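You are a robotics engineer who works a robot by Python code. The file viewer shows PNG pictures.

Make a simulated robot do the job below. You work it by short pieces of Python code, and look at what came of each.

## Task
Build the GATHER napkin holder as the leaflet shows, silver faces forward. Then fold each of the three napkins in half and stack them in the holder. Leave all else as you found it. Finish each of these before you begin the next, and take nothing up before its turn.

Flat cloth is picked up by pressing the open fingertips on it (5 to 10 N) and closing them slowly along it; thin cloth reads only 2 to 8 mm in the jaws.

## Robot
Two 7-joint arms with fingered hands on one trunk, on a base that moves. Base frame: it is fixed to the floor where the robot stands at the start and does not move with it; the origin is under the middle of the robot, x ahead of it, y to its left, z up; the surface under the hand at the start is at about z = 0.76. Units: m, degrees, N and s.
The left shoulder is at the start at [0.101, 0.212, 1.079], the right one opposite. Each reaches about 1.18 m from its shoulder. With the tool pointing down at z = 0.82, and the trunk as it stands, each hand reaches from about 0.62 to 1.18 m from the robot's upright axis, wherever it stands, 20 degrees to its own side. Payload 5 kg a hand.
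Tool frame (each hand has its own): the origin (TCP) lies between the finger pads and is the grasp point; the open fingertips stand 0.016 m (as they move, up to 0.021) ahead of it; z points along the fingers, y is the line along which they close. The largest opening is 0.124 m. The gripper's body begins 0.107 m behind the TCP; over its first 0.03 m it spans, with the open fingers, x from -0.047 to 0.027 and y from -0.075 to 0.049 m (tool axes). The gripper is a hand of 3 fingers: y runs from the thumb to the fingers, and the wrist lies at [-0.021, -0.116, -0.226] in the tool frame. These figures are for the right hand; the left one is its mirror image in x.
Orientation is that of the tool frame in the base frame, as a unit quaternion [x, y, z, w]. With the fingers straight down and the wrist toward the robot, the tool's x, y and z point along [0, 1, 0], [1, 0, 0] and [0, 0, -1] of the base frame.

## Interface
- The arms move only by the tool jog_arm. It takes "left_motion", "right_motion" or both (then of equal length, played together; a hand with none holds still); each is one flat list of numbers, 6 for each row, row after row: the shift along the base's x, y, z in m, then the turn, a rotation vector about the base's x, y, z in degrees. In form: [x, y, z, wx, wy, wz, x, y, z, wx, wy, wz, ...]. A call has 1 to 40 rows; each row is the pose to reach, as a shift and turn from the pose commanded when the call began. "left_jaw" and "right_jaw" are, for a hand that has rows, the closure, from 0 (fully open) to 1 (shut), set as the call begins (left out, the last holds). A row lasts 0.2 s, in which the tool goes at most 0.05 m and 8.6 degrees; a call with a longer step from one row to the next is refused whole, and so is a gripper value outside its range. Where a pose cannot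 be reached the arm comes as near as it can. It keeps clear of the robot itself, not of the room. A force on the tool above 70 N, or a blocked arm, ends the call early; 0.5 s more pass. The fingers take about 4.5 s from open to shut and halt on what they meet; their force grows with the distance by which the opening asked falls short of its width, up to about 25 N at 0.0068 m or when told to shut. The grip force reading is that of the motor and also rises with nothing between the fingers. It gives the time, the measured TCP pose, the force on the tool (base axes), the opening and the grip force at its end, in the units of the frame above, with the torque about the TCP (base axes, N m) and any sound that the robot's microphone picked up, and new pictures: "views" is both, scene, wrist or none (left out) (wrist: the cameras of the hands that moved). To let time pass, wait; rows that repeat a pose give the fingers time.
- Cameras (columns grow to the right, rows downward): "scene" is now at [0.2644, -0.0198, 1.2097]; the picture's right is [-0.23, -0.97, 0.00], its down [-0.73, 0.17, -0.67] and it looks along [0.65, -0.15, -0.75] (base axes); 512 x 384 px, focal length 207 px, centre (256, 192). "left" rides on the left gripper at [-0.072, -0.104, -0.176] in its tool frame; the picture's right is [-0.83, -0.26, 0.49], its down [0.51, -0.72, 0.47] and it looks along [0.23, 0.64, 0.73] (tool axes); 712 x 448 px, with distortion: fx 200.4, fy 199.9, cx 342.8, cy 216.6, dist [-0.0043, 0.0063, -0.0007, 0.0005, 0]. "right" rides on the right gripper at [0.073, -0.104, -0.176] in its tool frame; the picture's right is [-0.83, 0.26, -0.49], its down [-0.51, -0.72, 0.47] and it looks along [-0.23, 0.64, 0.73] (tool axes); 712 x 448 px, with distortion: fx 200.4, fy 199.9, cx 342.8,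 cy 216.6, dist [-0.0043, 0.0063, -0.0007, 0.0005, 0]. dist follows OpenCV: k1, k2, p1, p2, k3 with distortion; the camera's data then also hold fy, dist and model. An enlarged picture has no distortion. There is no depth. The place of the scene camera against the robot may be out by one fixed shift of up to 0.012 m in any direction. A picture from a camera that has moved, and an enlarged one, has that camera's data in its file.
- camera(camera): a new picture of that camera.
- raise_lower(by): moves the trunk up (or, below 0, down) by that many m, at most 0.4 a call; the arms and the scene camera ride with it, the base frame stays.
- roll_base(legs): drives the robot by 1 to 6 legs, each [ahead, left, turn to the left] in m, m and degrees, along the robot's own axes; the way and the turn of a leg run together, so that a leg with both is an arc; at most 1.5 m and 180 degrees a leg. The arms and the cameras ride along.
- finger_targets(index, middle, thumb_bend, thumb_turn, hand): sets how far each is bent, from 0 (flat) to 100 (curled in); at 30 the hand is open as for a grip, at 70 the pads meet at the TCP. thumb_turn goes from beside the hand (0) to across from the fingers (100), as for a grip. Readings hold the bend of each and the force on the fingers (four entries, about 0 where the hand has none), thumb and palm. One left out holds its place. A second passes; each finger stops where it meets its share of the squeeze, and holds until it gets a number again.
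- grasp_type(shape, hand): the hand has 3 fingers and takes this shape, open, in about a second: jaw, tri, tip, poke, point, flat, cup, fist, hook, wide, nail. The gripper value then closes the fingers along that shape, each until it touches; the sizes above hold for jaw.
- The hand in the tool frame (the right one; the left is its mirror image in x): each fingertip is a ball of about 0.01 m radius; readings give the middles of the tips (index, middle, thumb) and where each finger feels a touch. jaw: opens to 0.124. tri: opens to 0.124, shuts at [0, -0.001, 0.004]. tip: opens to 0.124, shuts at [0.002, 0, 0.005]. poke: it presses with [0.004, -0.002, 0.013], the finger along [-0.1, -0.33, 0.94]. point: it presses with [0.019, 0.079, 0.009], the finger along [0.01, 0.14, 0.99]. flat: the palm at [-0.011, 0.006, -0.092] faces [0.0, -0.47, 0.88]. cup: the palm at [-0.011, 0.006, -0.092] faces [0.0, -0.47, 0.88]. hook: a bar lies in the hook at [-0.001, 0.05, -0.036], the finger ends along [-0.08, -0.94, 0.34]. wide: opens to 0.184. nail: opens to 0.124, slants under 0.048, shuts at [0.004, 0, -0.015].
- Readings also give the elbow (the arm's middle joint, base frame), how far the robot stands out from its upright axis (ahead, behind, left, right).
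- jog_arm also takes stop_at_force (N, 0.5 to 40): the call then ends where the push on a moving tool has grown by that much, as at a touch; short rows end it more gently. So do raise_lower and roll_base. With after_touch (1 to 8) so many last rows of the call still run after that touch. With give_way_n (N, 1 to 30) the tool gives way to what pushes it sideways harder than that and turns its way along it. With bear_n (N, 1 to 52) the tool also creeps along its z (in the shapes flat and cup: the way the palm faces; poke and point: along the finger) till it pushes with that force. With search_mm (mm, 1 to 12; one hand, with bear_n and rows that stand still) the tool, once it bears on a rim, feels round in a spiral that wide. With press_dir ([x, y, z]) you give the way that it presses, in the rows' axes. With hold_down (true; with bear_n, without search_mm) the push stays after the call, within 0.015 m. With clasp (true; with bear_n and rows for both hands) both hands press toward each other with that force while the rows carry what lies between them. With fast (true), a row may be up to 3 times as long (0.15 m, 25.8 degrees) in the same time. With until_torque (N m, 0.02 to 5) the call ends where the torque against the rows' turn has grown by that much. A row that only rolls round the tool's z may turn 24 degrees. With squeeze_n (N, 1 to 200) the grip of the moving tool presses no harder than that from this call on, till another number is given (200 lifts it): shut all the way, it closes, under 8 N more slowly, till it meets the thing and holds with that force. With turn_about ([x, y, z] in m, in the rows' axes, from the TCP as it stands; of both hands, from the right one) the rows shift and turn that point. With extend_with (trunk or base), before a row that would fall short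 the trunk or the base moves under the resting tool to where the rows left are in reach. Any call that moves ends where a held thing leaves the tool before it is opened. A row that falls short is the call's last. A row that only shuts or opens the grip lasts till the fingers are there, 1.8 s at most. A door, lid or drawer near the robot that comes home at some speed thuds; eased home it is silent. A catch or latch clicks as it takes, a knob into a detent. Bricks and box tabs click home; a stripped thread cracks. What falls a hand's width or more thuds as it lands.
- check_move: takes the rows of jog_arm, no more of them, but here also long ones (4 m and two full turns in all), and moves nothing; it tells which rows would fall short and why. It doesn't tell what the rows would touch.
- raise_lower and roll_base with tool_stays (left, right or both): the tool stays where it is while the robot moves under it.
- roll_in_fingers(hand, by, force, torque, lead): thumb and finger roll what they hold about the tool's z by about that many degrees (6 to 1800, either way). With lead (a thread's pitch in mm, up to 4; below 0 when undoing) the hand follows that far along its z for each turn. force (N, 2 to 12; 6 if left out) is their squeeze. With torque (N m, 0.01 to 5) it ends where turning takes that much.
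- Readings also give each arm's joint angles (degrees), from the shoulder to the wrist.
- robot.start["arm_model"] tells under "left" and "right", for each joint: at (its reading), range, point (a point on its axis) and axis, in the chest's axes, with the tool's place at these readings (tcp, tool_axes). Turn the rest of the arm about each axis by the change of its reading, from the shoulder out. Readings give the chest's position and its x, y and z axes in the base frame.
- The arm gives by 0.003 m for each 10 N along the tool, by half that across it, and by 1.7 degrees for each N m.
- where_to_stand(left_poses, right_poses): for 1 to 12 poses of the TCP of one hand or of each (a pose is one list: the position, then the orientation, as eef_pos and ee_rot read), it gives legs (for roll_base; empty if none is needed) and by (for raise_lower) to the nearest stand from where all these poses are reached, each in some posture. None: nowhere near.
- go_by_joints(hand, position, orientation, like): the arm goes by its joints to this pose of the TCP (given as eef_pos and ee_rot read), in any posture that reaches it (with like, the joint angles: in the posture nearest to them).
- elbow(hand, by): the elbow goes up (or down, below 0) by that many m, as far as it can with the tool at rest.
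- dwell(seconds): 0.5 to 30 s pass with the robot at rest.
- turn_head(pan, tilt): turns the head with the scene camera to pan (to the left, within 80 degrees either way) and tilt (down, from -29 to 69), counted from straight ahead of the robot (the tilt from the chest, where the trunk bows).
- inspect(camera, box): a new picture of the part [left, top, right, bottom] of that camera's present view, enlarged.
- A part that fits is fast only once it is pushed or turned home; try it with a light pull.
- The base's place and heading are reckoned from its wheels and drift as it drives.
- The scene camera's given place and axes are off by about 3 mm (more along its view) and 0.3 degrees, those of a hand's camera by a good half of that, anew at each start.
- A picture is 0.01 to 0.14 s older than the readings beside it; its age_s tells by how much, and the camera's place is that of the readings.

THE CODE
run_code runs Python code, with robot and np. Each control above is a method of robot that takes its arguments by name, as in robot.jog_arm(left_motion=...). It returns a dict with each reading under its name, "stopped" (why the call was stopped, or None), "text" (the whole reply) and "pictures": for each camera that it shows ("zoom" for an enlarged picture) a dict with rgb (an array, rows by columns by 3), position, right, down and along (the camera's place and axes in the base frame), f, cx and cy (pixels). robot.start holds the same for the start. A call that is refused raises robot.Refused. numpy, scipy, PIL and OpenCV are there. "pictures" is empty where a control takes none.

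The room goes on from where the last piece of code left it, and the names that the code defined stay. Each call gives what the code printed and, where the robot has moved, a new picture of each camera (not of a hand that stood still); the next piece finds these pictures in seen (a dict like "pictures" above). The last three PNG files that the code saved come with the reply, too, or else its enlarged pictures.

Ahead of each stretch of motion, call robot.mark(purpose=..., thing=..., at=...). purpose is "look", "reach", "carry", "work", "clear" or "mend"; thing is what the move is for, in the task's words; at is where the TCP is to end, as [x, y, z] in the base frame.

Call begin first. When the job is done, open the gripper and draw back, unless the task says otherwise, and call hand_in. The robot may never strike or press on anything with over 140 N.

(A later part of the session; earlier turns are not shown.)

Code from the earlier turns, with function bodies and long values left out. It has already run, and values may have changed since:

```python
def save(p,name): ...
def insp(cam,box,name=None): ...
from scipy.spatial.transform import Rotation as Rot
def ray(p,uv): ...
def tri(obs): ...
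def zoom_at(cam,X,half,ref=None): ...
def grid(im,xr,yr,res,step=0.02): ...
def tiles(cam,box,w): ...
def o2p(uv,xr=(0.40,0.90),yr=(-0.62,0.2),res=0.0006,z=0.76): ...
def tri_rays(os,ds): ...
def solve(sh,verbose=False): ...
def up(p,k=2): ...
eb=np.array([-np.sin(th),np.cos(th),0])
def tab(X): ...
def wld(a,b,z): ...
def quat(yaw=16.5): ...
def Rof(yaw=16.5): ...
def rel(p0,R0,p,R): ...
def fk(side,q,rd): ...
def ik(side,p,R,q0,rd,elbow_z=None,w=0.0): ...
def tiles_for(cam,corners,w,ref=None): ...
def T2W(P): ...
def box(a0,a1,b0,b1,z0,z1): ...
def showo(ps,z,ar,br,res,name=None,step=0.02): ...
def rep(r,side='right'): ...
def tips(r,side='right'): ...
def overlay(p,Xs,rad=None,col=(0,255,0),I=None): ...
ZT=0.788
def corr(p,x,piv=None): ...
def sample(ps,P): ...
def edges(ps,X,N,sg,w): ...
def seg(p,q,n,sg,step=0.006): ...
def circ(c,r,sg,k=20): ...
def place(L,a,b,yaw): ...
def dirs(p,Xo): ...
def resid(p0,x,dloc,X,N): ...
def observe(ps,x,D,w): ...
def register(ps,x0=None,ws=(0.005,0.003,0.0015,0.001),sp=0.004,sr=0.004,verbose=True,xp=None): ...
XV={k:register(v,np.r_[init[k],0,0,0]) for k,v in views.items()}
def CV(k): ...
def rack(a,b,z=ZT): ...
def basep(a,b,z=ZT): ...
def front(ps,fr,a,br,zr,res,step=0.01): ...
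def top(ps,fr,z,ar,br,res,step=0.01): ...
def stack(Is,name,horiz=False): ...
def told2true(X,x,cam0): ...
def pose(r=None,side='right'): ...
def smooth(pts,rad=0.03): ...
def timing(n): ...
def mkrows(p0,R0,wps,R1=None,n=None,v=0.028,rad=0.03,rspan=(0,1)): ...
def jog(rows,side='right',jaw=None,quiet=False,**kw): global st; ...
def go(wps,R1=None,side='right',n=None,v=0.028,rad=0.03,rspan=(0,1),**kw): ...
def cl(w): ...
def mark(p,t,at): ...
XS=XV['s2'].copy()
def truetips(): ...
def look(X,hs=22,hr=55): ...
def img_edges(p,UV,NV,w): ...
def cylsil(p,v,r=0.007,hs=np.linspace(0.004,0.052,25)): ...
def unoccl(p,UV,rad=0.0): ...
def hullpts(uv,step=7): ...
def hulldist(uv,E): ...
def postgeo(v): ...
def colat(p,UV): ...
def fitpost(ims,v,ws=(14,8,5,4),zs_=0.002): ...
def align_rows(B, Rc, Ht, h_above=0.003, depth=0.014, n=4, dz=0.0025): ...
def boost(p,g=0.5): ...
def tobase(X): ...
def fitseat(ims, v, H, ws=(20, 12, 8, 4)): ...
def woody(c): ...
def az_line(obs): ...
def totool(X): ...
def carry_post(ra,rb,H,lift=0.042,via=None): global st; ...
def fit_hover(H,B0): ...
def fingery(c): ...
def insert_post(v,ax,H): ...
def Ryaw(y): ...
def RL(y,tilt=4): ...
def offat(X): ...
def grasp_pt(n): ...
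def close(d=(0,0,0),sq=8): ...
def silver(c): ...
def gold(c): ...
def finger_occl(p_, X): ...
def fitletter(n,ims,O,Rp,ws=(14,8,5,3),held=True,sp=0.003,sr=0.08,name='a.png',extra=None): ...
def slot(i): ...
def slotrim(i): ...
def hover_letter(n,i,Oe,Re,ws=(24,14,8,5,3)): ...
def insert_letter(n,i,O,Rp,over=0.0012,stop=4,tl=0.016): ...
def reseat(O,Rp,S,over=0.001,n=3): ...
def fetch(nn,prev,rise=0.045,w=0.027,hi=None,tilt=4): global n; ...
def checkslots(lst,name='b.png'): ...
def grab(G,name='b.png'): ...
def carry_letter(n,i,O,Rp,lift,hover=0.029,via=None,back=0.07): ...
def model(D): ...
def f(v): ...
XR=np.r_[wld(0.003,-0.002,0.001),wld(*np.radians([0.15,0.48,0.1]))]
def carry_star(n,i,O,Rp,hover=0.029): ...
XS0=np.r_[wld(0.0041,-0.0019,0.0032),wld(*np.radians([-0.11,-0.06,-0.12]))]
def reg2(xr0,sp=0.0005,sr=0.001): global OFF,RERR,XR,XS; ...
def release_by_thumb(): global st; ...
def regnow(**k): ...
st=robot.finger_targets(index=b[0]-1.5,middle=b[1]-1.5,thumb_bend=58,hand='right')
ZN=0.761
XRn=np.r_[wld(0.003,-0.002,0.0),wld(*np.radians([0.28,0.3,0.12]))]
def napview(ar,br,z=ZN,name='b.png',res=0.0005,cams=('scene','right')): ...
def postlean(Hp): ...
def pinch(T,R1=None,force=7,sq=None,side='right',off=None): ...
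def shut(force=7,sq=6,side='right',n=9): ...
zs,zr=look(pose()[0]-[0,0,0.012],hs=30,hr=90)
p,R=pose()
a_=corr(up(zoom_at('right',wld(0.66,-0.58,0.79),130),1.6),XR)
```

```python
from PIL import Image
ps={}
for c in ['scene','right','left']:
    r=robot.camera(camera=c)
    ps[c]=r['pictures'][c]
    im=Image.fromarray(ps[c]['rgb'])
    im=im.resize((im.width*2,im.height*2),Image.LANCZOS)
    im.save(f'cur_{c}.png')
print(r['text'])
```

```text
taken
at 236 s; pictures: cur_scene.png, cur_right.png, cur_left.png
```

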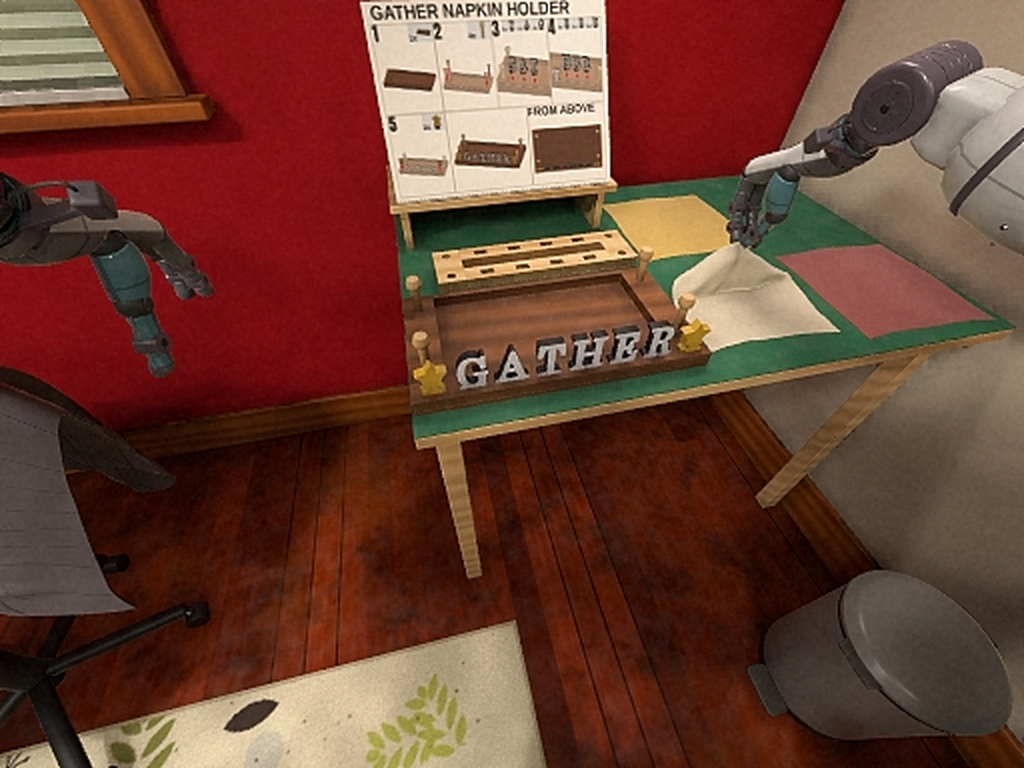

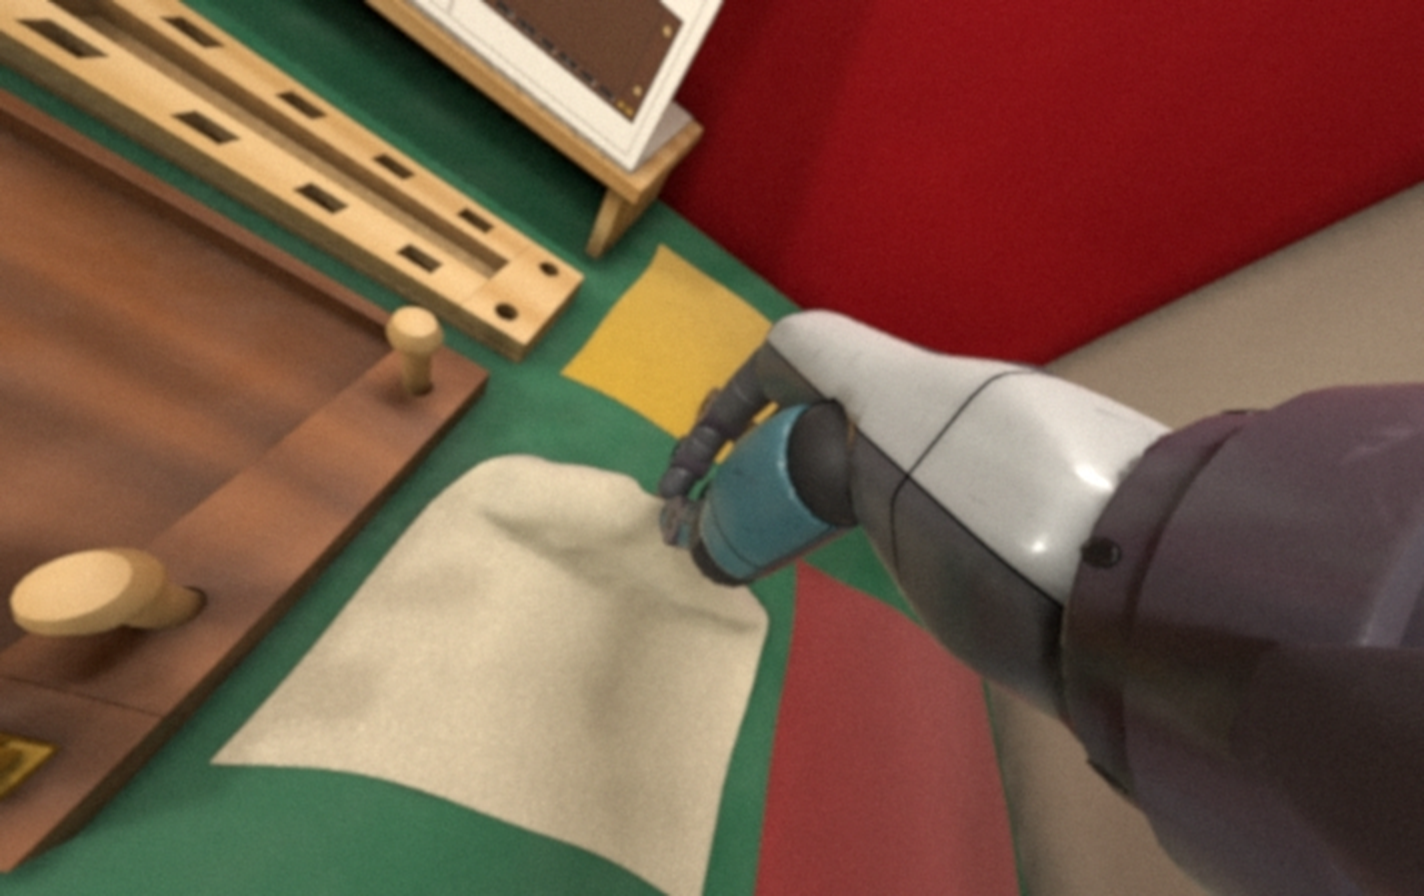

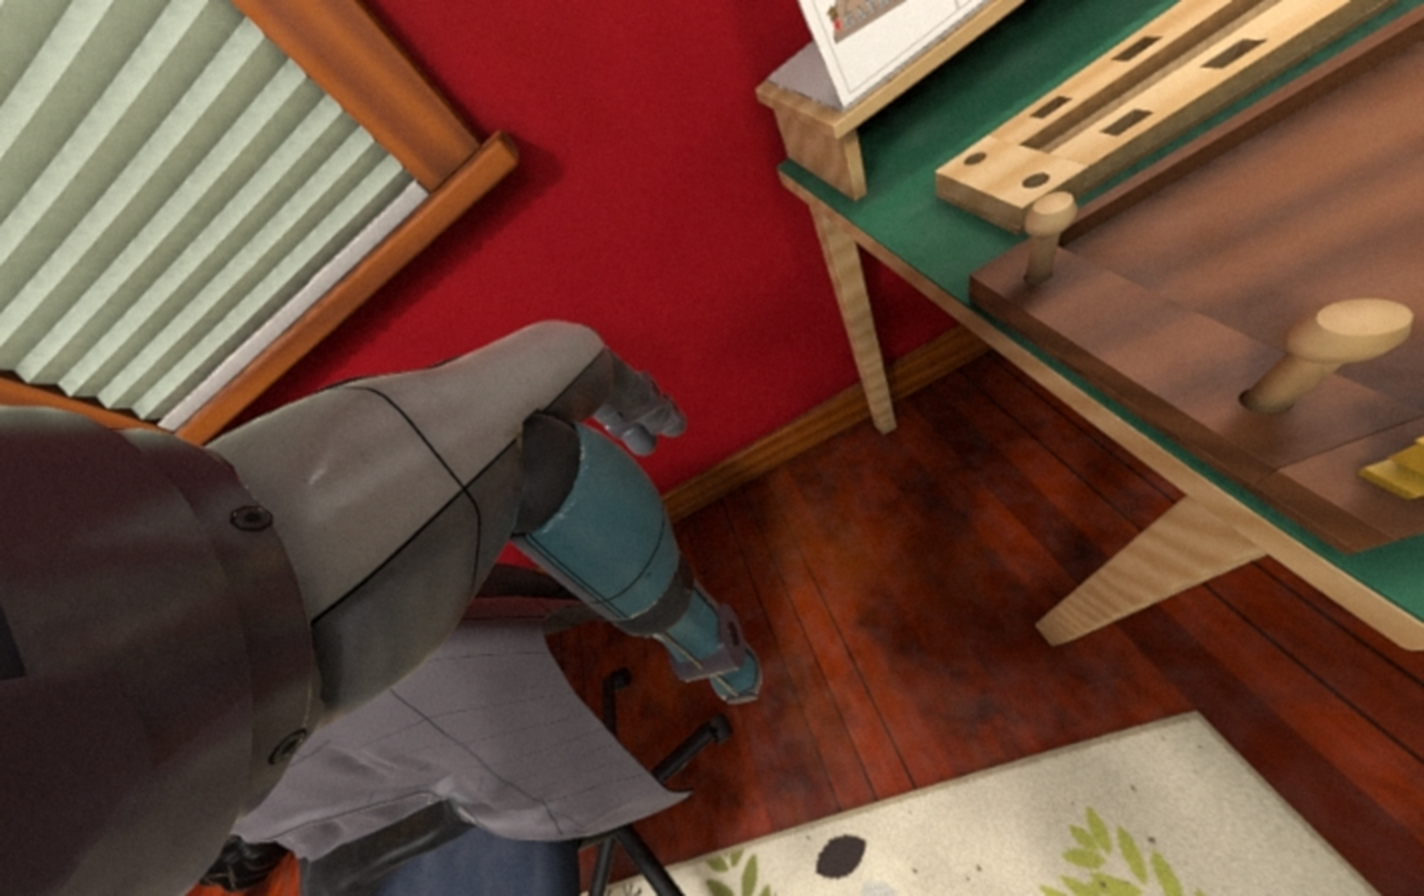

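```python
import copy
for s in ('left','right'):
    p,R,pts=fk(s,st[s+'_joint angles'],st)
    print(s,[tab(x).round(3).tolist() for x in pts],tab(p))
    print(np.linalg.norm(pts[3]-pts[1]),np.linalg.norm(pts[5]-pts[3]))
def standT(a,b,hd):
    # transform taking poses as seen from candidate stand to the present stand
    x,y,h=st['robot x, y, heading']
    Rc=Rot.from_euler('z',h,degrees=True); Rn=Rot.from_euler('z',16.5+hd,degrees=True)
    Rm=Rc*Rn.inv(); o=wld(a,b,0); c=np.array([x,y,0])
    return (lambda p:Rm.apply(p-o)+c),Rm,(lambda p:Rm.inv().apply(p-c)+o)
PZ={'cream':((0.615,-0.51,-15),(0.615,-0.70,10)),'yellow':((0.887,-0.53,-15),(0.887,-0.72,10)),'pink':((0.592,-0.785,-35),(0.59,-0.96,-10)),'tray0':((0.535,-0.1475,-10),(0.535,-0.3375,15)),'tray1':((0.665,-0.1475,-10),(0.665,-0.3375,15))}
def evalstand(a,b,hd,keys=PZ):
    f,Rm,g=standT(a,b,hd); print('stand',a,b,hd)
    for k in keys:
        z=0.90 if k=='tray0' else 0.78
        out=[]
        for s,(pa,pb,yw) in zip(('left','right'),PZ[k]):
            q,e,er,pts=ik(s,f(wld(pa,pb,z)),Rm*RL(yw,0.6),st[s+'_joint angles'],st,elbow_z=1.0)
            out.append(f"{s[0]} e{e*1000:.0f} q{np.round(q).astype(int).tolist()} el{tab(g(pts[3])).round(2).tolist()}")
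        print('  ',k,' | '.join(out))
for S in [(-0.10,-0.30,-20),(-0.05,-0.25,-25),(-0.15,-0.30,-15)]: evalstand(*S)
lp=[];rp=[]
for k in PZ:
    z=0.90 if k=='tray0' else 0.78
    (la,lb,ly),(ra,rb,ry)=PZ[k]
    lp.append(list(map(float,np.r_[wld(la,lb,z),RL(ly,0.6).as_quat()])));rp.append(list(map(float,np.r_[wld(ra,rb,z),RL(ry,0.6).as_quat()])))
print(robot.where_to_stand(left_poses=lp,right_poses=rp)['text'])
```

```text
left [[-0.055, 0.079, 1.078], [-0.055, 0.162, 1.078], [0.011, 0.271, 1.011], [0.198, 0.512, 0.869], [0.302, 0.441, 0.942], [0.46, 0.251, 1.113], [0.493, 0.251, 1.069]] [0.5745 0.2295 0.8871]
0.479764878868698 0.4431266453735865
right [[-0.055, -0.177, 1.078], [-0.055, -0.261, 1.078], [-0.018, -0.398, 1.06], [0.103, -0.711, 1.024], [0.247, -0.706, 1.041], [0.532, -0.623, 1.088], [0.564, -0.623, 1.043]] [ 0.6441 -0.6028  0.8602]
0.47976706780576567 0.44305387336500235
stand -0.1 -0.3 -20
   cream l e0 q[115, 38, -86, 116, 43, -86, 83] el[0.52, -0.02, 1.0] | r e0 q[112, 50, -80, 105, 63, -58, 30] el[0.12, -0.96, 1.0]
   yellow l e0 q[116, 27, -80, 70, 50, -67, 53] el[0.54, -0.11, 1.0] | r e0 q[116, 15, -72, 43, 75, -54, -5] el[0.33, -0.77, 1.0]
   pink l e0 q[117, 9, -86, 86, 46, -74, 66] el[0.52, -0.26, 1.0] | r e0 q[107, 61, -71, 91, 67, -56, 23] el[0.03, -0.99, 1.0]
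   tray0 l e0 q[48, 79, 2, 143, 61, -88, 60] el[0.27, 0.29, 1.0] | r e0 q[116, 19, -73, 120, 54, -89, 60] el[0.32, -0.8, 1.0]
   tray1 l e0 q[77, 78, -46, 125, 49, -69, 58] el[0.32, 0.27, 1.0] | r e0 q[117, 15, -88, 99, 51, -68, 55] el[0.33, -0.77, 1.0]
stand -0.05 -0.25 -25
   cream l e0 q[115, 37, -87, 120, 43, -92, 90] el[0.6, -0.03, 1.0] | r e0 q[112, 50, -80, 106, 66, -56, 25] el[0.1, -0.93, 1.0]
   yellow l e0 q[115, 32, -81, 79, 48, -71, 61] el[0.6, -0.07, 1.0] | r e0 q[116, 17, -75, 48, 78, -54, -5] el[0.33, -0.77, 1.0]
   pink l e0 q[117, 9, -87, 88, 45, -78, 72] el[0.57, -0.26, 1.0] | r e0 q[108, 60, -72, 89, 70, -55, 17] el[0.03, -0.95, 1.0]
   tray0 l e35 q[53, 79, -1, 144, 67, -95, 65] el[0.38, 0.3, 1.0] | r e0 q[115, 21, -73, 126, 56, -88, 59] el[0.31, -0.8, 1.0]
   tray1 l e0 q[56, 81, -26, 134, 45, -74, 66] el[0.38, 0.3, 1.0] | r e0 q[117, 17, -88, 106, 51, -68, 55] el[0.33, -0.77, 1.0]
stand -0.15 -0.3 -15
   cream l e0 q[116, 31, -86, 106, 44, -81, 76] el[0.46, -0.02, 1.0] | r e0 q[111, 51, -78, 100, 64, -57, 27] el[0.11, -0.95, 1.0]
   yellow l e0 q[116, 14, -77, 52, 52, -62, 42] el[0.47, -0.16, 1.0] | r e0 q[115, 10, -54, 26, 64, -57, -17] el[0.34, -0.7, 1.0]
   pink l e0 q[117, 2, -86, 75, 48, -69, 58] el[0.45, -0.26, 1.0] | r e0 q[106, 62, -70, 86, 67, -56, 22] el[0.03, -0.98, 1.0]
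   tray0 l e0 q[87, 74, -39, 134, 59, -86, 57] el[0.25, 0.28, 1.0] | r e0 q[115, 23, -72, 116, 54, -87, 57] el[0.29, -0.79, 1.0]
   tray1 l e0 q[100, 69, -68, 115, 51, -67, 54] el[0.29, 0.25, 1.0] | r e0 q[117, 18, -86, 94, 52, -66, 52] el[0.31, -0.76, 1.0]
legs: [[0.15, -0.3, 0.0]]
by: -0.2
at 238 s; pictures: scene
```

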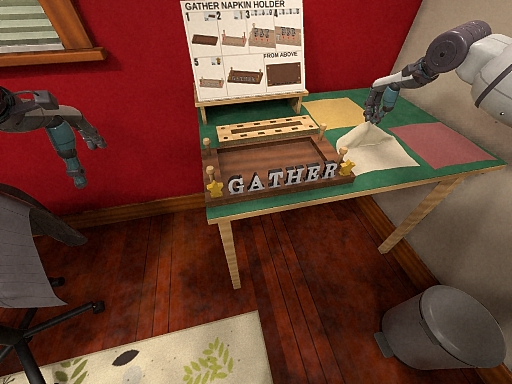

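```python
PZ={'cream':((0.615,-0.51,-20),(0.615,-0.70,5)),'yellow':((0.887,-0.53,-20),(0.887,-0.72,0)),'pink':((0.592,-0.785,-30),(0.59,-0.96,-10)),'tray0':((0.535,-0.1475,-20),(0.535,-0.3375,5)),'tray1':((0.665,-0.1475,-20),(0.665,-0.3375,5))}
for S in [(-0.07,-0.18,-20),(-0.06,-0.20,-18),(-0.06,-0.16,-22)]: evalstand(*S,keys=PZ)
p0,R0=pose(st,'left')
r=robot.check_move(left_motion=[float(x) for x in np.r_[wld(0.60,-0.126,0.95)-p0,0,0,0]])
print({k:v for k,v in r.items() if k!='pictures'})
a=insp('scene',[0,160,200,384]); b=insp('left',[120,250,400,448])
stack([a['rgb'],b['rgb']],'a.png',True); print(a['rgb'].shape,b['rgb'].shape); CH=(a,b)
```

```text
stand -0.07 -0.18 -20
   cream l e0 q[116, 24, -87, 107, 43, -86, 83] el[0.57, -0.01, 1.0] | r e0 q[109, 58, -75, 102, 68, -56, 22] el[0.08, -0.87, 1.0]
   yellow l e0 q[116, 15, -80, 61, 50, -66, 51] el[0.56, -0.08, 1.0] | r e0 q[115, 22, -71, 43, 73, -54, 0] el[0.33, -0.7, 1.0]
   pink l e0 q[117, -8, -86, 67, 44, -76, 68] el[0.5, -0.26, 1.0] | r e0 q[105, 63, -67, 79, 77, -54, 5] el[0.03, -0.88, 1.0]
   tray0 l e5 q[97, 69, -48, 144, 60, -92, 66] el[0.42, 0.34, 1.0] | r e0 q[114, 32, -71, 128, 55, -91, 64] el[0.27, -0.77, 1.0]
   tray1 l e0 q[101, 69, -71, 127, 47, -71, 61] el[0.42, 0.33, 1.0] | r e0 q[116, 27, -87, 108, 49, -71, 61] el[0.3, -0.74, 1.0]
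stand -0.06 -0.2 -18
   cream l e0 q[116, 24, -88, 109, 43, -87, 83] el[0.57, -0.01, 1.0] | r e0 q[107, 61, -74, 106, 66, -56, 25] el[0.09, -0.89, 1.0]
   yellow l e0 q[116, 15, -81, 65, 50, -66, 52] el[0.57, -0.08, 1.0] | r e0 q[115, 28, -74, 52, 72, -54, 6] el[0.33, -0.75, 1.0]
   pink l e0 q[117, -8, -86, 71, 44, -77, 70] el[0.51, -0.26, 1.0] | r e0 q[101, 68, -63, 85, 75, -54, 9] el[0.03, -0.9, 1.0]
   tray0 l e9 q[96, 69, -48, 144, 61, -91, 64] el[0.41, 0.33, 1.0] | r e0 q[114, 33, -71, 130, 54, -93, 67] el[0.3, -0.78, 1.0]
   tray1 l e0 q[100, 69, -71, 128, 48, -71, 60] el[0.41, 0.33, 1.0] | r e0 q[116, 29, -87, 110, 47, -73, 64] el[0.32, -0.75, 1.0]
stand -0.06 -0.16 -22
   cream l e0 q[116, 24, -87, 107, 43, -87, 85] el[0.58, -0.01, 1.0] | r e0 q[109, 57, -76, 101, 69, -55, 19] el[0.07, -0.85, 1.0]
   yellow l e0 q[116, 16, -80, 63, 49, -67, 53] el[0.58, -0.08, 1.0] | r e0 q[115, 20, -70, 41, 73, -55, -4] el[0.33, -0.68, 1.0]
   pink l e0 q[117, -8, -85, 66, 44, -76, 69] el[0.5, -0.26, 1.0] | r e0 q[106, 61, -68, 76, 79, -54, 2] el[0.04, -0.86, 1.0]
   tray0 l e12 q[98, 68, -49, 144, 61, -95, 68] el[0.45, 0.33, 1.0] | r e0 q[114, 33, -70, 128, 55, -90, 62] el[0.25, -0.76, 1.0]
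   tray1 l e0 q[100, 70, -70, 129, 46, -73, 64] el[0.44, 0.34, 1.0] | r e0 q[116, 27, -87, 108, 49, -70, 59] el[0.29, -0.73, 1.0]
{'stopped': None, 'text': 'every row is in reach\nleft fingertips at the last pose, as now bent (base frame): [[0.682, 0.061, 0.945], [0.676, 0.086, 0.944], [0.542, 0.029, 0.948]]', 'every row is in reach': '', 'left fingertips at the last pose, as now bent (base frame)': [[0.682, 0.061, 0.945], [0.676, 0.086, 0.944], [0.542, 0.029, 0.948]]}
(384, 512, 3) (449, 712, 3)
at 241 s; pictures: scene, a.png
```

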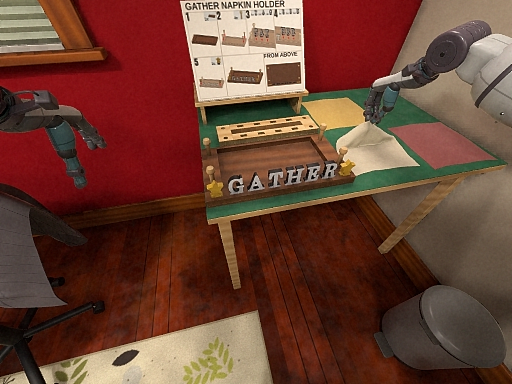

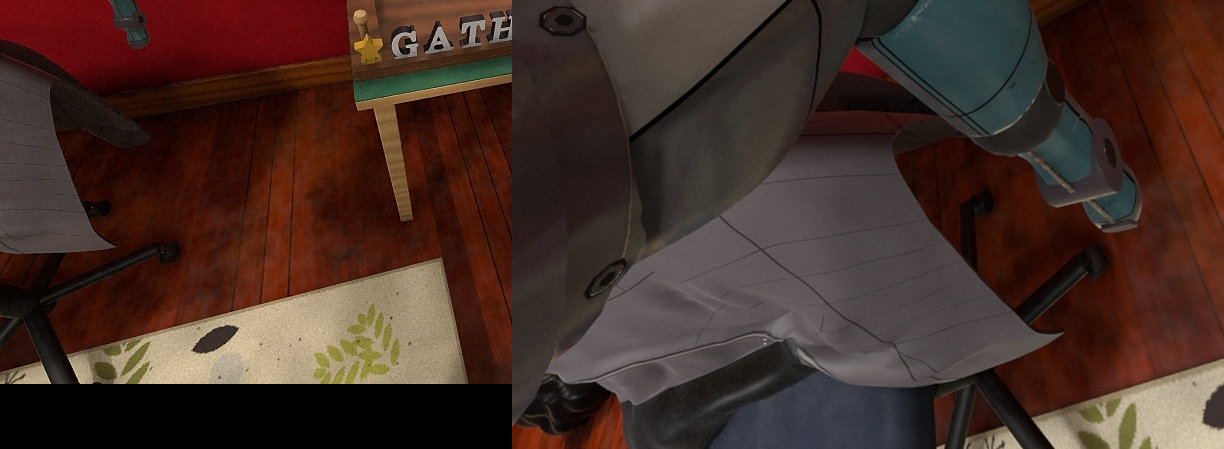

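```python
a,b=CH
for u,v in [((115,247),(550,333)),((50,82),(381,140)),((168,252),(583,262))]:
    X,res=tri([(a,u),(b,v)]); print(tab(X),res)
SF=(-0.09,-0.18,-20)
f,Rm,g=standT(*SF)
Lh=f(wld(0.615,-0.51,0.95)); RLh=Rm*RL(-20,0.6)
print('hover now',tab(Lh))
for ez_ in (1.0,1.05):
    q1,e,er,pts=ik('left',Lh,RLh,[110,25,-80,100,43,-86,80],st,elbow_z=ez_); print(q1.round(0),e,tab(pts[3]))
    q0=np.array(st['left_joint angles'])
    for u in np.linspace(0,1,7):
        p,R,pts=fk('left',q0+(q1-q0)*u,st); print('  ',round(u,2),tab(p).round(3),'el',tab(pts[3]).round(2),'z',R[:,2].round(2))
evalstand(*SF,keys=PZ)
```

```text
[0.4597 0.5581 0.3727] [0.0004 0.0004]
[0.6544 0.5273 0.6925] [0.0039 0.0039]
[0.5369 0.6302 0.0717] [0. 0.]
hover now [ 0.6188 -0.1239  0.95  ]
[ 115.   20.  -64.  104.   46. -103.   68.] 1.3231041989132614e-07 [0.3997 0.2929 1.0001]
   0.0 [0.574 0.23  0.887] el [0.2  0.51 0.87] z [-0. -0. -1.]
   0.17 [0.594 0.17  0.891] el [0.24 0.48 0.87] z [-0.01 -0.05 -1.  ]
   0.33 [0.608 0.108 0.899] el [0.28 0.45 0.89] z [-0.01 -0.08 -1.  ]
   0.5 [0.617 0.046 0.91 ] el [0.32 0.41 0.91] z [-0.02 -0.09 -1.  ]
   0.67 [ 0.622 -0.014  0.923] el [0.35 0.37 0.93] z [-0.02 -0.08 -1.  ]
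   0.83 [ 0.622 -0.071  0.937] el [0.38 0.33 0.96] z [-0.01 -0.04 -1.  ]
   1.0 [ 0.619 -0.124  0.95 ] el [0.4  0.29 1.  ] z [ 0.01  0.   -1.  ]
[122.  22. -72. 104.  52. -97.  73.] 7.245294004550425e-08 [0.3998 0.3114 1.05  ]
   0.0 [0.574 0.23  0.887] el [0.2  0.51 0.87] z [-0. -0. -1.]
   0.17 [0.594 0.164 0.894] el [0.24 0.48 0.88] z [-0.   -0.06 -1.  ]
   0.33 [0.607 0.097 0.904] el [0.28 0.45 0.9 ] z [-0.01 -0.09 -1.  ]
   0.5 [0.615 0.033 0.916] el [0.32 0.42 0.93] z [-0.01 -0.1  -0.99]
   0.67 [ 0.618 -0.026  0.928] el [0.35 0.38 0.96] z [-0.02 -0.09 -1.  ]
   0.83 [ 0.619 -0.079  0.94 ] el [0.38 0.35 1.  ] z [-0.01 -0.05 -1.  ]
   1.0 [ 0.619 -0.124  0.95 ] el [0.4  0.31 1.05] z [ 0.01  0.   -1.  ]
stand -0.09 -0.18 -20
   cream l e0 q[116, 24, -87, 105, 44, -85, 81] el[0.55, -0.01, 1.0] | r e0 q[110, 56, -76, 99, 68, -56, 21] el[0.08, -0.86, 1.0]
   yellow l e0 q[116, 13, -79, 57, 50, -64, 47] el[0.54, -0.1, 1.0] | r e0 q[115, 17, -66, 35, 70, -55, -6] el[0.33, -0.67, 1.0]
   pink l e0 q[117, -8, -85, 65, 44, -74, 66] el[0.48, -0.26, 1.0] | r e0 q[106, 61, -68, 76, 77, -54, 4] el[0.04, -0.88, 1.0]
   tray0 l e0 q[96, 69, -49, 142, 59, -91, 64] el[0.39, 0.34, 1.0] | r e0 q[114, 31, -71, 125, 55, -90, 62] el[0.25, -0.76, 1.0]
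   tray1 l e0 q[101, 68, -71, 124, 48, -70, 59] el[0.4, 0.33, 1.0] | r e0 q[116, 26, -86, 104, 49, -70, 59] el[0.29, -0.73, 1.0]
at 241 s; pictures: none, as the robot has not moved
```

```python
T=wld(0.708,-0.603,0.786)
mark('mend','cream napkin',T)
go([wld(0.690,-0.603,0.848),wld(0.716,-0.603,0.815),T],n=10,rad=0.02)
napview((0.44,0.82),(-0.78,-0.45),name='b.png')
```

```text
t 243.1 stop None | tcp [ 0.7081 -0.603   0.7855] rot [-0.3  0.9  0.1] | F [-0.2 -0.3  0.1] w 0.003 g 25.0 [0.0, 0.0, 0.0, 0.1, 0.1, 0.1]
    right joints allow a turn about the tool's z of [160.0, -90.0]
at 244 s; pictures: scene, right, b.png
```

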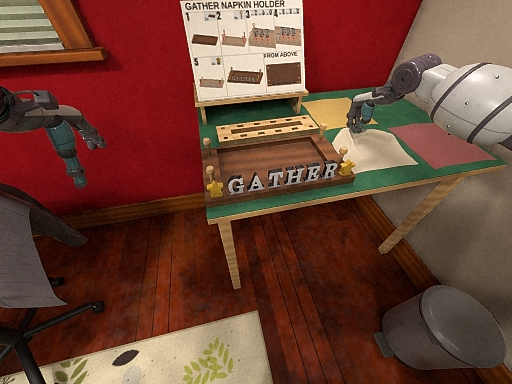

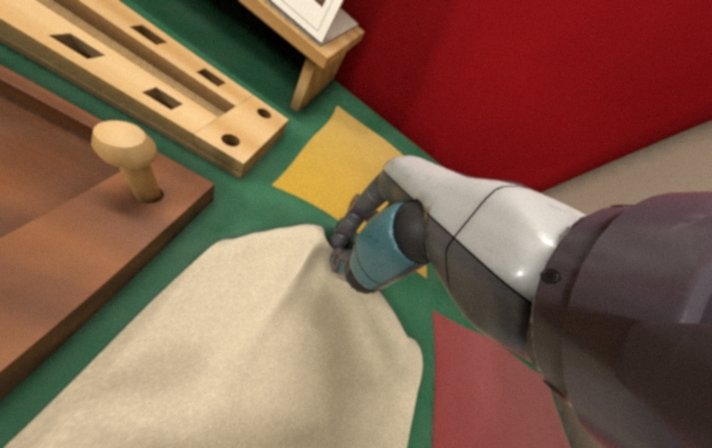

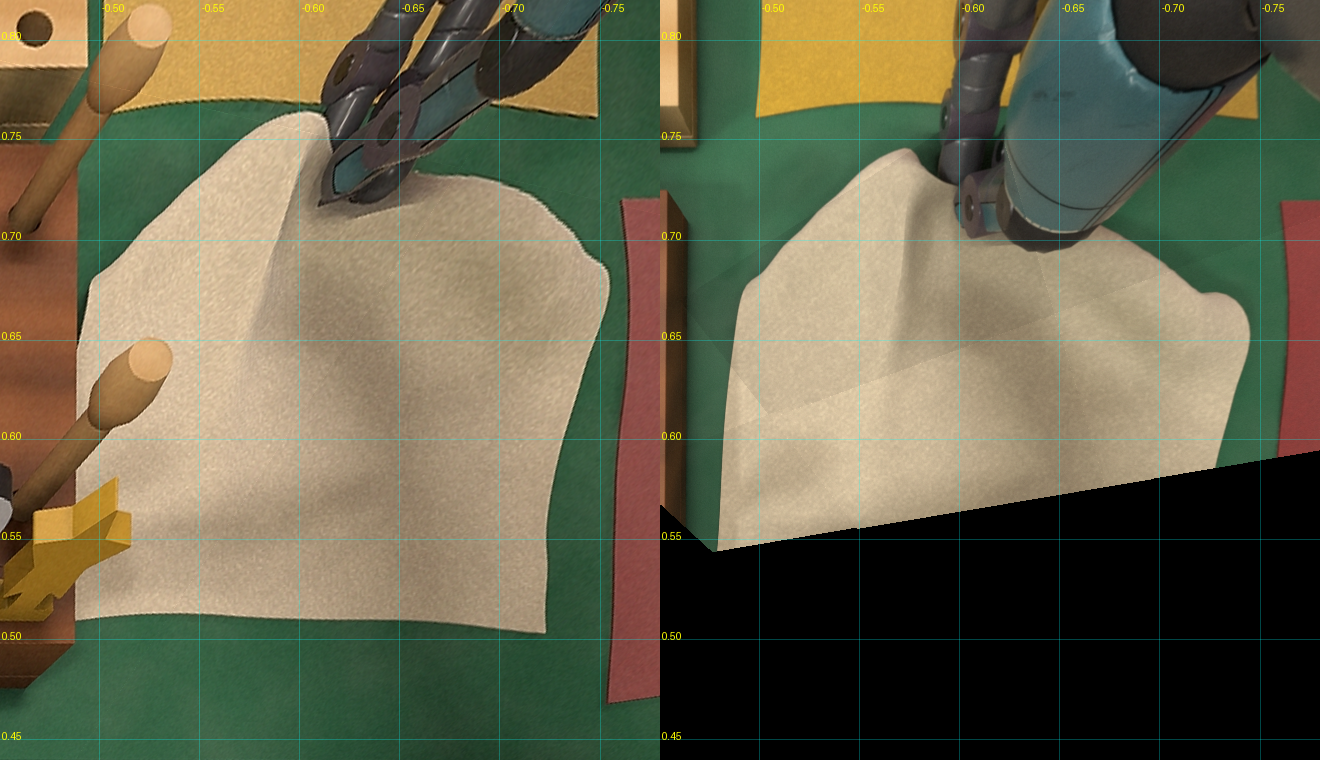

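```python
def jog2(rl,rr,jaw=None,quiet=False,**kw):
    global st
    a={'left_motion':[float(x) for x in np.asarray(rl,float).ravel()],'right_motion':[float(x) for x in np.asarray(rr,float).ravel()]}
    if jaw is not None:
        jl,jr=jaw if hasattr(jaw,'__len__') else (jaw,jaw)
        if jl is not None: a['left_jaw']=float(jl)
        if jr is not None: a['right_jaw']=float(jr)
    st=robot.jog_arm(**a,**kw)
    if not quiet: rep2()
    return st
def rep2():
    print('t',st['clock'],'stop',st['stopped'],'base',st['robot x, y, heading'],'chest',tab(st['chest position']))
    for s in ('left','right'):
        R=Rot.from_quat(st[s+'_ee_rot']); M=R.as_matrix(); y=tab(M[:,1]); z=M[:,2]
        yaw=np.degrees(np.arctan2(y[1],y[0])); tilt=np.degrees(np.arcsin(-M[2,1])); roll=np.degrees(np.arcsin(M[2,0]))
        print(' ',s[0],tab(st[s+'_eef_pos']),f'yaw {yaw:.1f} fingersdown {tilt:.2f} roll {roll:.1f}','F',tab(st[s+'_force']).round(1),'Tx',round(float(np.array(st[s+'_ft_torque'])@M[:,0]),2),'w',st[s+'_width'],'g',st[s+'_gripper_force'],'el',tab(st[s+'_elbow']).round(2),np.round(st[s+'_joint angles']).astype(int).tolist())
    for k in st:
        if k in ('stopped','text','pictures','clock','arm_model') or k.startswith(('left_','right_','left joints','right joints')) or k in('trunk travel left (down, up)','robot x, y, heading','stands out','chest position','chest axes','head pan, tilt'): continue
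        print('   ',k,st[k])
def rows2(wl,wr,Rl=None,Rr=None,n=None,v=0.028,rad=0.03,rspan=(0,1)):
    (pl,Ql),(pr,Qr)=pose(st,'left'),pose(st,'right')
    n=max(n or 1,len(mkrows(pl,Ql,wl,Rl,n,v,rad,rspan)),len(mkrows(pr,Qr,wr,Rr,n,v,rad,rspan)))
    return mkrows(pl,Ql,wl,Rl,n,v,rad,rspan),mkrows(pr,Qr,wr,Rr,n,v,rad,rspan)
def go2(wl,wr,Rl=None,Rr=None,n=None,v=0.028,rad=0.03,rspan=(0,1),**kw):
    return jog2(*rows2(wl,wr,Rl,Rr,n,v,rad,rspan),**kw)
SF=(-0.085,-0.18,-20)
f,Rm,g=standT(*SF)
Lh=f(wld(0.625,-0.51,0.94)); RLh=Rm*RL(-20,0.6)
pl,Ql=pose(st,'left'); pr,Qr=pose(st,'right')
Rh=wld(0.625,-0.695,0.90)
rl=mkrows(pl,Ql,[wld(0.59,0.12,0.945),Lh],RLh,17,0.03,0.08)
rr=mkrows(pr,Qr,[pr+[0,0,0.06],Rh],RL(5,0.6),11,0.03,0.04)
rr=np.r_[np.zeros((6,6)),rr]
print(RL(0,0.6).as_matrix()[:,1],len(rl),len(rr))
print(robot.check_move(left_motion=list(map(float,rl.ravel())),right_motion=list(map(float,rr.ravel())))['text'])
mark('clear','cream napkin',Rh)
jog2(rl,rr,jaw=cl(0.04))
napview((0.44,0.82),(-0.78,-0.45),name='b.png')
```

```text
[0.95876716 0.28399977 0.01047178] 17 17
every row is in reach
left fingertips at the last pose, as now bent (base frame): [[0.703, 0.071, 0.937], [0.697, 0.095, 0.936], [0.563, 0.04, 0.937]]
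right fingertips at the last pose, as now bent (base frame): [[0.808, -0.476, 0.896], [0.797, -0.504, 0.898], [0.793, -0.488, 0.901]]
t 249.8 stop None base [-0.1356, -0.0918, 16.1] chest [-0.0716 -0.0493  1.0909]
  l [ 0.6234 -0.1225  0.9405] yaw -0.2 fingersdown -0.39 roll -0.1 F [0.6 0.5 0.5] Tx 0.12 w 0.0413 g 0.1 el [0.4  0.28 0.96] [110, 18, -59, 104, 41, -106, 64]
  r [ 0.6247 -0.6954  0.8997] yaw 5.1 fingersdown -0.32 roll -0.1 F [-0.4 -0.5  0.2] Tx -0.04 w 0.0413 g 0.0 el [ 0.08 -0.72  1.04] [102, 77, -54, 84, 84, -64, -1]
at 250 s; pictures: scene, right, left, b.png
```

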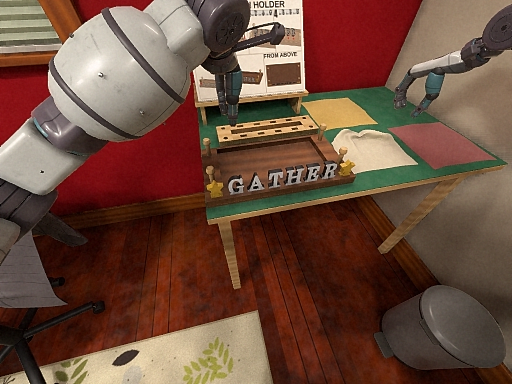

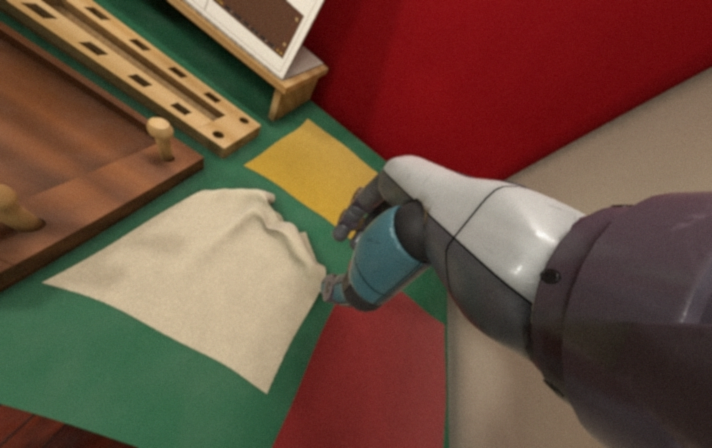

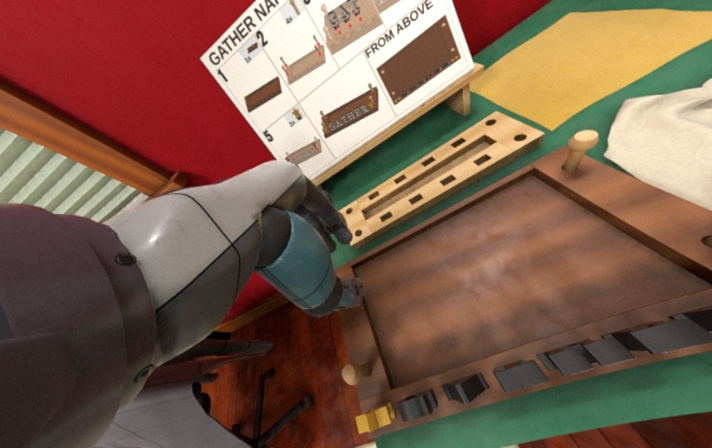

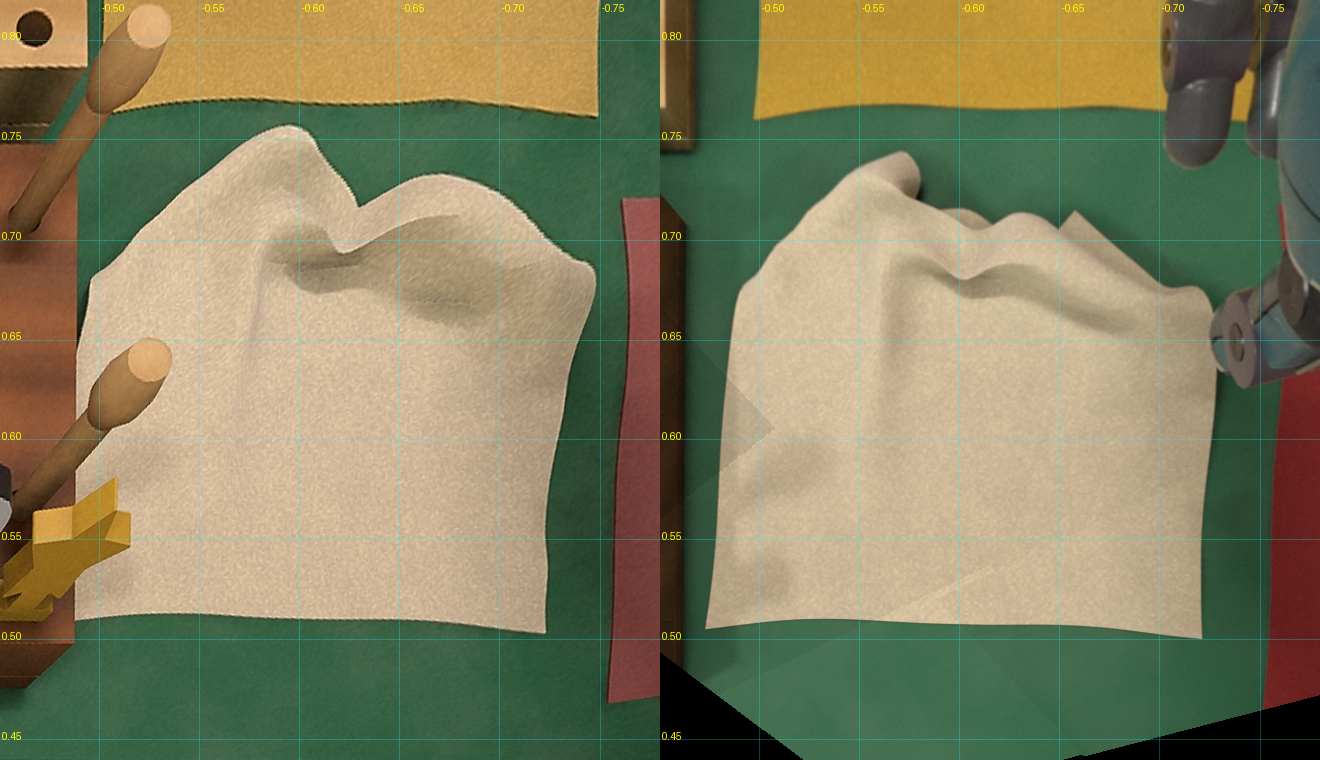

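```python
def jac(side,q,rd):
    p,R,_=fk(side,q,rd); J=np.zeros((6,7))
    for i in range(7):
        d=np.array(q,float); d[i]+=0.01; p2,R2,_=fk(side,d,rd)
        J[:3,i]=(p2-p)/0.01; J[3:,i]=Rot.from_matrix(R2@R.T).as_rotvec()/0.01
    return J,p,R
def simpath(side,q,P,Rs,rd,W=None,sub=3):
    q=np.array(q,float); out=[]; W=np.ones(7) if W is None else np.array(W,float)
    for p1,R1 in zip(P,Rs):
        for k in range(sub):
            J,p,R=jac(side,q,rd); e=np.r_[p1-p,Rot.from_matrix(R1.as_matrix()@R.T).as_rotvec()]
            q=q+W*(np.linalg.pinv(J*W)@e)
        out.append(q.copy())
    return np.array(out)
P=[pl+r_[:3] for r_ in rl]; Rs=[Rot.from_rotvec(np.radians(r_[3:]))*Ql for r_ in rl]
Q=simpath('left',[81.5,48.8,-26.9,119.9,47.4,-98.3,39.9],P,Rs,st); print(Q[-1].round(0),tab(fk('left',Q[-1],st)[2][3]),st['left_joint angles'],tab(st['left_elbow']))
f,Rm,g=standT(*SF)
for ez_ in (0.96,1.05,1.10):
    p_,R_=pose(st,'left')
    q,e,er,pts=ik('left',p_,R_,st['left_joint angles'],st,elbow_z=ez_)
    print(ez_,q.round(0))
    for k in ('cream','yellow','pink','tray0','tray1'):
        pa,pb,yw=PZ[k][0]; t=f(wld(pa,pb,0.78 if k!='tray0' else 0.9))
        P=[p_+(t-p_)*u for u in np.linspace(0,1,12)[1:]]; dR=(Rm*RL(yw,0.6)*R_.inv()).as_rotvec(); Rs=[Rot.from_rotvec(dR*u)*R_ for u in np.linspace(0,1,12)[1:]]
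        Q=simpath('left',q,P,Rs,st); pts=fk('left',Q[-1],st)[2]; print('   ',k,Q[-1].round(0),tab(g(pts[3])).round(2))
```

```text
[ 102.   12.  -49.  104.   31. -111.   56.] [0.3851 0.2391 0.9057] [109.7, 17.5, -58.9, 103.6, 40.8, -105.6, 63.8] [0.3954 0.2782 0.962 ]
0.96 [ 109.   17.  -58.  104.   40. -106.   64.]
    cream [ 99.  20. -66. 105.  31. -96.  67.] [ 0.52 -0.03  0.88]
    yellow [108.  11. -61.  58.  37. -71.  41.] [ 0.53 -0.11  0.94]
    pink [107. -10. -71.  65.  31. -81.  58.] [ 0.46 -0.27  0.93]
    tray0 [ 87.  65. -38. 143.  57. -96.  62.] [0.4  0.32 0.96]
    tray1 [ 83.  64. -49. 125.  46. -77.  53.] [0.4  0.32 0.93]
1.05 [122.  22. -74. 104.  52. -96.  73.]
    cream [111.  24. -81. 105.  40. -88.  78.] [ 0.55 -0.01  0.97]
    yellow [115.  14. -77.  58.  49. -65.  47.] [ 0.55 -0.1   0.99]
    pink [115.  -8. -83.  65.  42. -76.  65.] [ 0.48 -0.27  0.99]
    tray0 [111.  72. -66. 143.  60. -86.  68.] [0.39 0.35 1.05]
    tray1 [104.  69. -74. 125.  48. -69.  60.] [0.41 0.33 1.01]
1.1 [129.  24. -82. 104.  57. -90.  77.]
    cream [119.  24. -90. 105.  45. -83.  83.] [ 0.56 -0.01  1.02]
    yellow [119.  14. -86.  58.  55. -62.  50.] [ 0.55 -0.09  1.02]
    pink [119.  -8. -90.  65.  48. -72.  69.] [ 0.49 -0.26  1.02]
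    tray0 [123.  73. -79. 143.  61. -82.  70.] [0.39 0.35 1.08]
    tray1 [115.  69. -87. 125.  49. -66.  63.] [0.41 0.33 1.04]
at 250 s; pictures: none, as the robot has not moved
```

```python
mark('reach','cream napkin',wld(0.625,-0.51,0.94))
st=robot.elbow(hand='left',by=0.11); rep2()
x,y,h=st['robot x, y, heading']
dw=(wld(SF[0],SF[1],0)-[x,y,0]); th_=np.radians(16.5+SF[2]-h)
db=Rot.from_euler('z',-h,degrees=True).apply(dw)[:2]
V=np.array([[np.sin(th_)/th_,-(1-np.cos(th_))/th_],[(1-np.cos(th_))/th_,np.sin(th_)/th_]])
leg=[*np.linalg.solve(V,db),np.degrees(th_)]; print(leg)
H_OLD=h
if st['left_elbow'][2]>1.03 and st['left_eef_pos'][2]>0.92:
    st=robot.roll_base(legs=[[float(v) for v in leg]],tool_stays='right'); rep2()
    x,y,h=st['robot x, y, heading']; print(tab([x,y,0]),h-16.5)
```

```text
t 251.2 stop None base [-0.1356, -0.0918, 16.1] chest [-0.0714 -0.0492  1.0912]
  l [ 0.6238 -0.1225  0.9396] yaw -0.2 fingersdown -0.48 roll -0.1 F [-0.   0.6  0.5] Tx 0.03 w 0.0413 g 0.0 el [0.4  0.32 1.07] [124, 23, -76, 104, 54, -94, 74]
  r [ 0.6251 -0.6953  0.8995] yaw 5.1 fingersdown -0.22 roll -0.1 F [-0.2  0.1  0.1] Tx -0.01 w 0.0413 g 0.1 el [ 0.08 -0.72  1.04] [102, 77, -54, 84, 84, -64, -1]
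[np.float64(0.09352871282247621), np.float64(-0.11640853703823649), np.float64(-19.6)]
t 254.6 stop None base [-0.0295, -0.199, -2.8] chest [-0.0046 -0.209   1.0902]
  l [ 0.6254 -0.5099  0.9396] yaw -19.8 fingersdown -0.49 roll 0.0 F [0.4 0.3 0.3] Tx 0.08 w 0.0413 g 0.0 el [ 0.56 -0.02  1.06] [124, 23, -76, 104, 54, -94, 74]
  r [ 0.6252 -0.6959  0.8994] yaw 5.0 fingersdown -0.38 roll -0.2 F [-0.1 -0.3  0.2] Tx 0.0 w 0.0413 g 0.0 el [ 0.11 -0.86  1.  ] [108, 53, -60, 99, 70, -72, 18]
[-0.0848 -0.1824  0.    ] -19.3
at 255 s; pictures: scene, left
```

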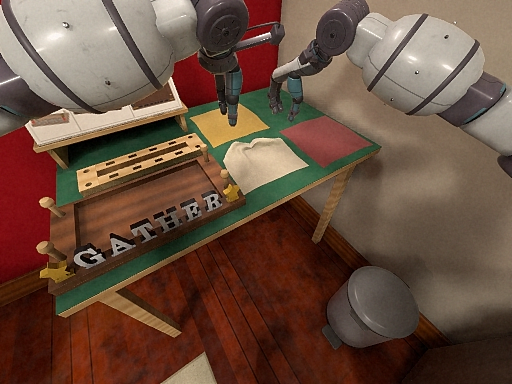

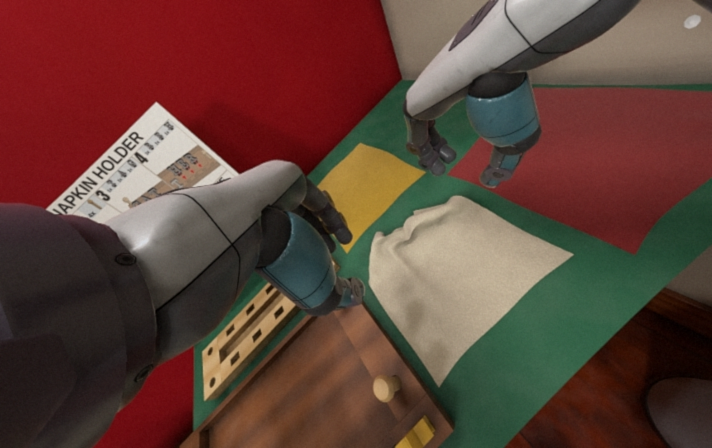

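```python
dH=Rot.from_euler('z',st['robot x, y, heading'][2]-H_OLD,degrees=True)
def rotx(x,Rz): return np.r_[Rz.apply(x[:3]),Rz.apply(x[3:])]
XSt=rotx(XS0,dH)           # scene correction without drift
TS=tiles_for('scene',box(0.47,0.86,-0.47,-0.02,ZT,ZT),86)
XSn=register(TS,XSt,ws=(0.008,0.005,0.003,0.0015,0.001),sp=0.005,sr=0.006)
print('no-drift',tab(XSt[:3]),np.degrees(tab(XSt[3:])))
XS=XSn
Ls=tiles_for('left',box(0.47,0.86,-0.47,-0.02,ZT,ZT),200)
XL=register(Ls,XV['l1'],ws=(0.008,0.005,0.003,0.0015,0.001),sp=0.005,sr=0.01)
TR=tiles_for('right',box(0.47,0.86,-0.47,-0.02,ZT,ZT),200)
XR=register(TR,XRn,ws=(0.008,0.005,0.003,0.0015,0.001),sp=0.005,sr=0.006)
def napview(ar,br,z=ZN,name='b.png',res=0.0005,cams=('scene','right')):
    Is=[]
    for c in cams:
        T=[corr(t_,{'scene':XS,'right':XR,'left':XL}[c]) for t_ in tiles_for(c,box(ar[0],ar[1],br[0],br[1],z,z),86 if c=='scene' else 200)]
        Is.append(showo(T,z,ar,br,res,None,0.05))
    stack(Is,name,True)
napview((0.44,0.82),(-0.76,-0.44),name='b.png',cams=('scene','left','right'))
for s,X_,T_ in (('left',XL,Ls),('right',XR,TR)):
    p,R=pose(st,s); print(s,tab(told2true(p,X_,T_[0]['position'])-p))
```

```text
n 447 med mm 0.1 shift [ 0.0023 -0.003   0.0032] rot [-0.11 -0.02 -0.15]
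no-drift [ 0.0033 -0.0031  0.0032] [-0.12605071 -0.02291831 -0.12032114]
n 238 med mm 0.1 shift [ 0.0018 -0.003   0.007 ] rot [-0.31 -0.27 -0.28]
n 171 med mm 0.09 shift [ 0.0034 -0.0029  0.0001] rot [0.29 0.3  0.19]
left [ 0.0028 -0.0045  0.0074]
right [ 0.0027 -0.0016 -0.0008]
at 255 s; pictures: b.png
```

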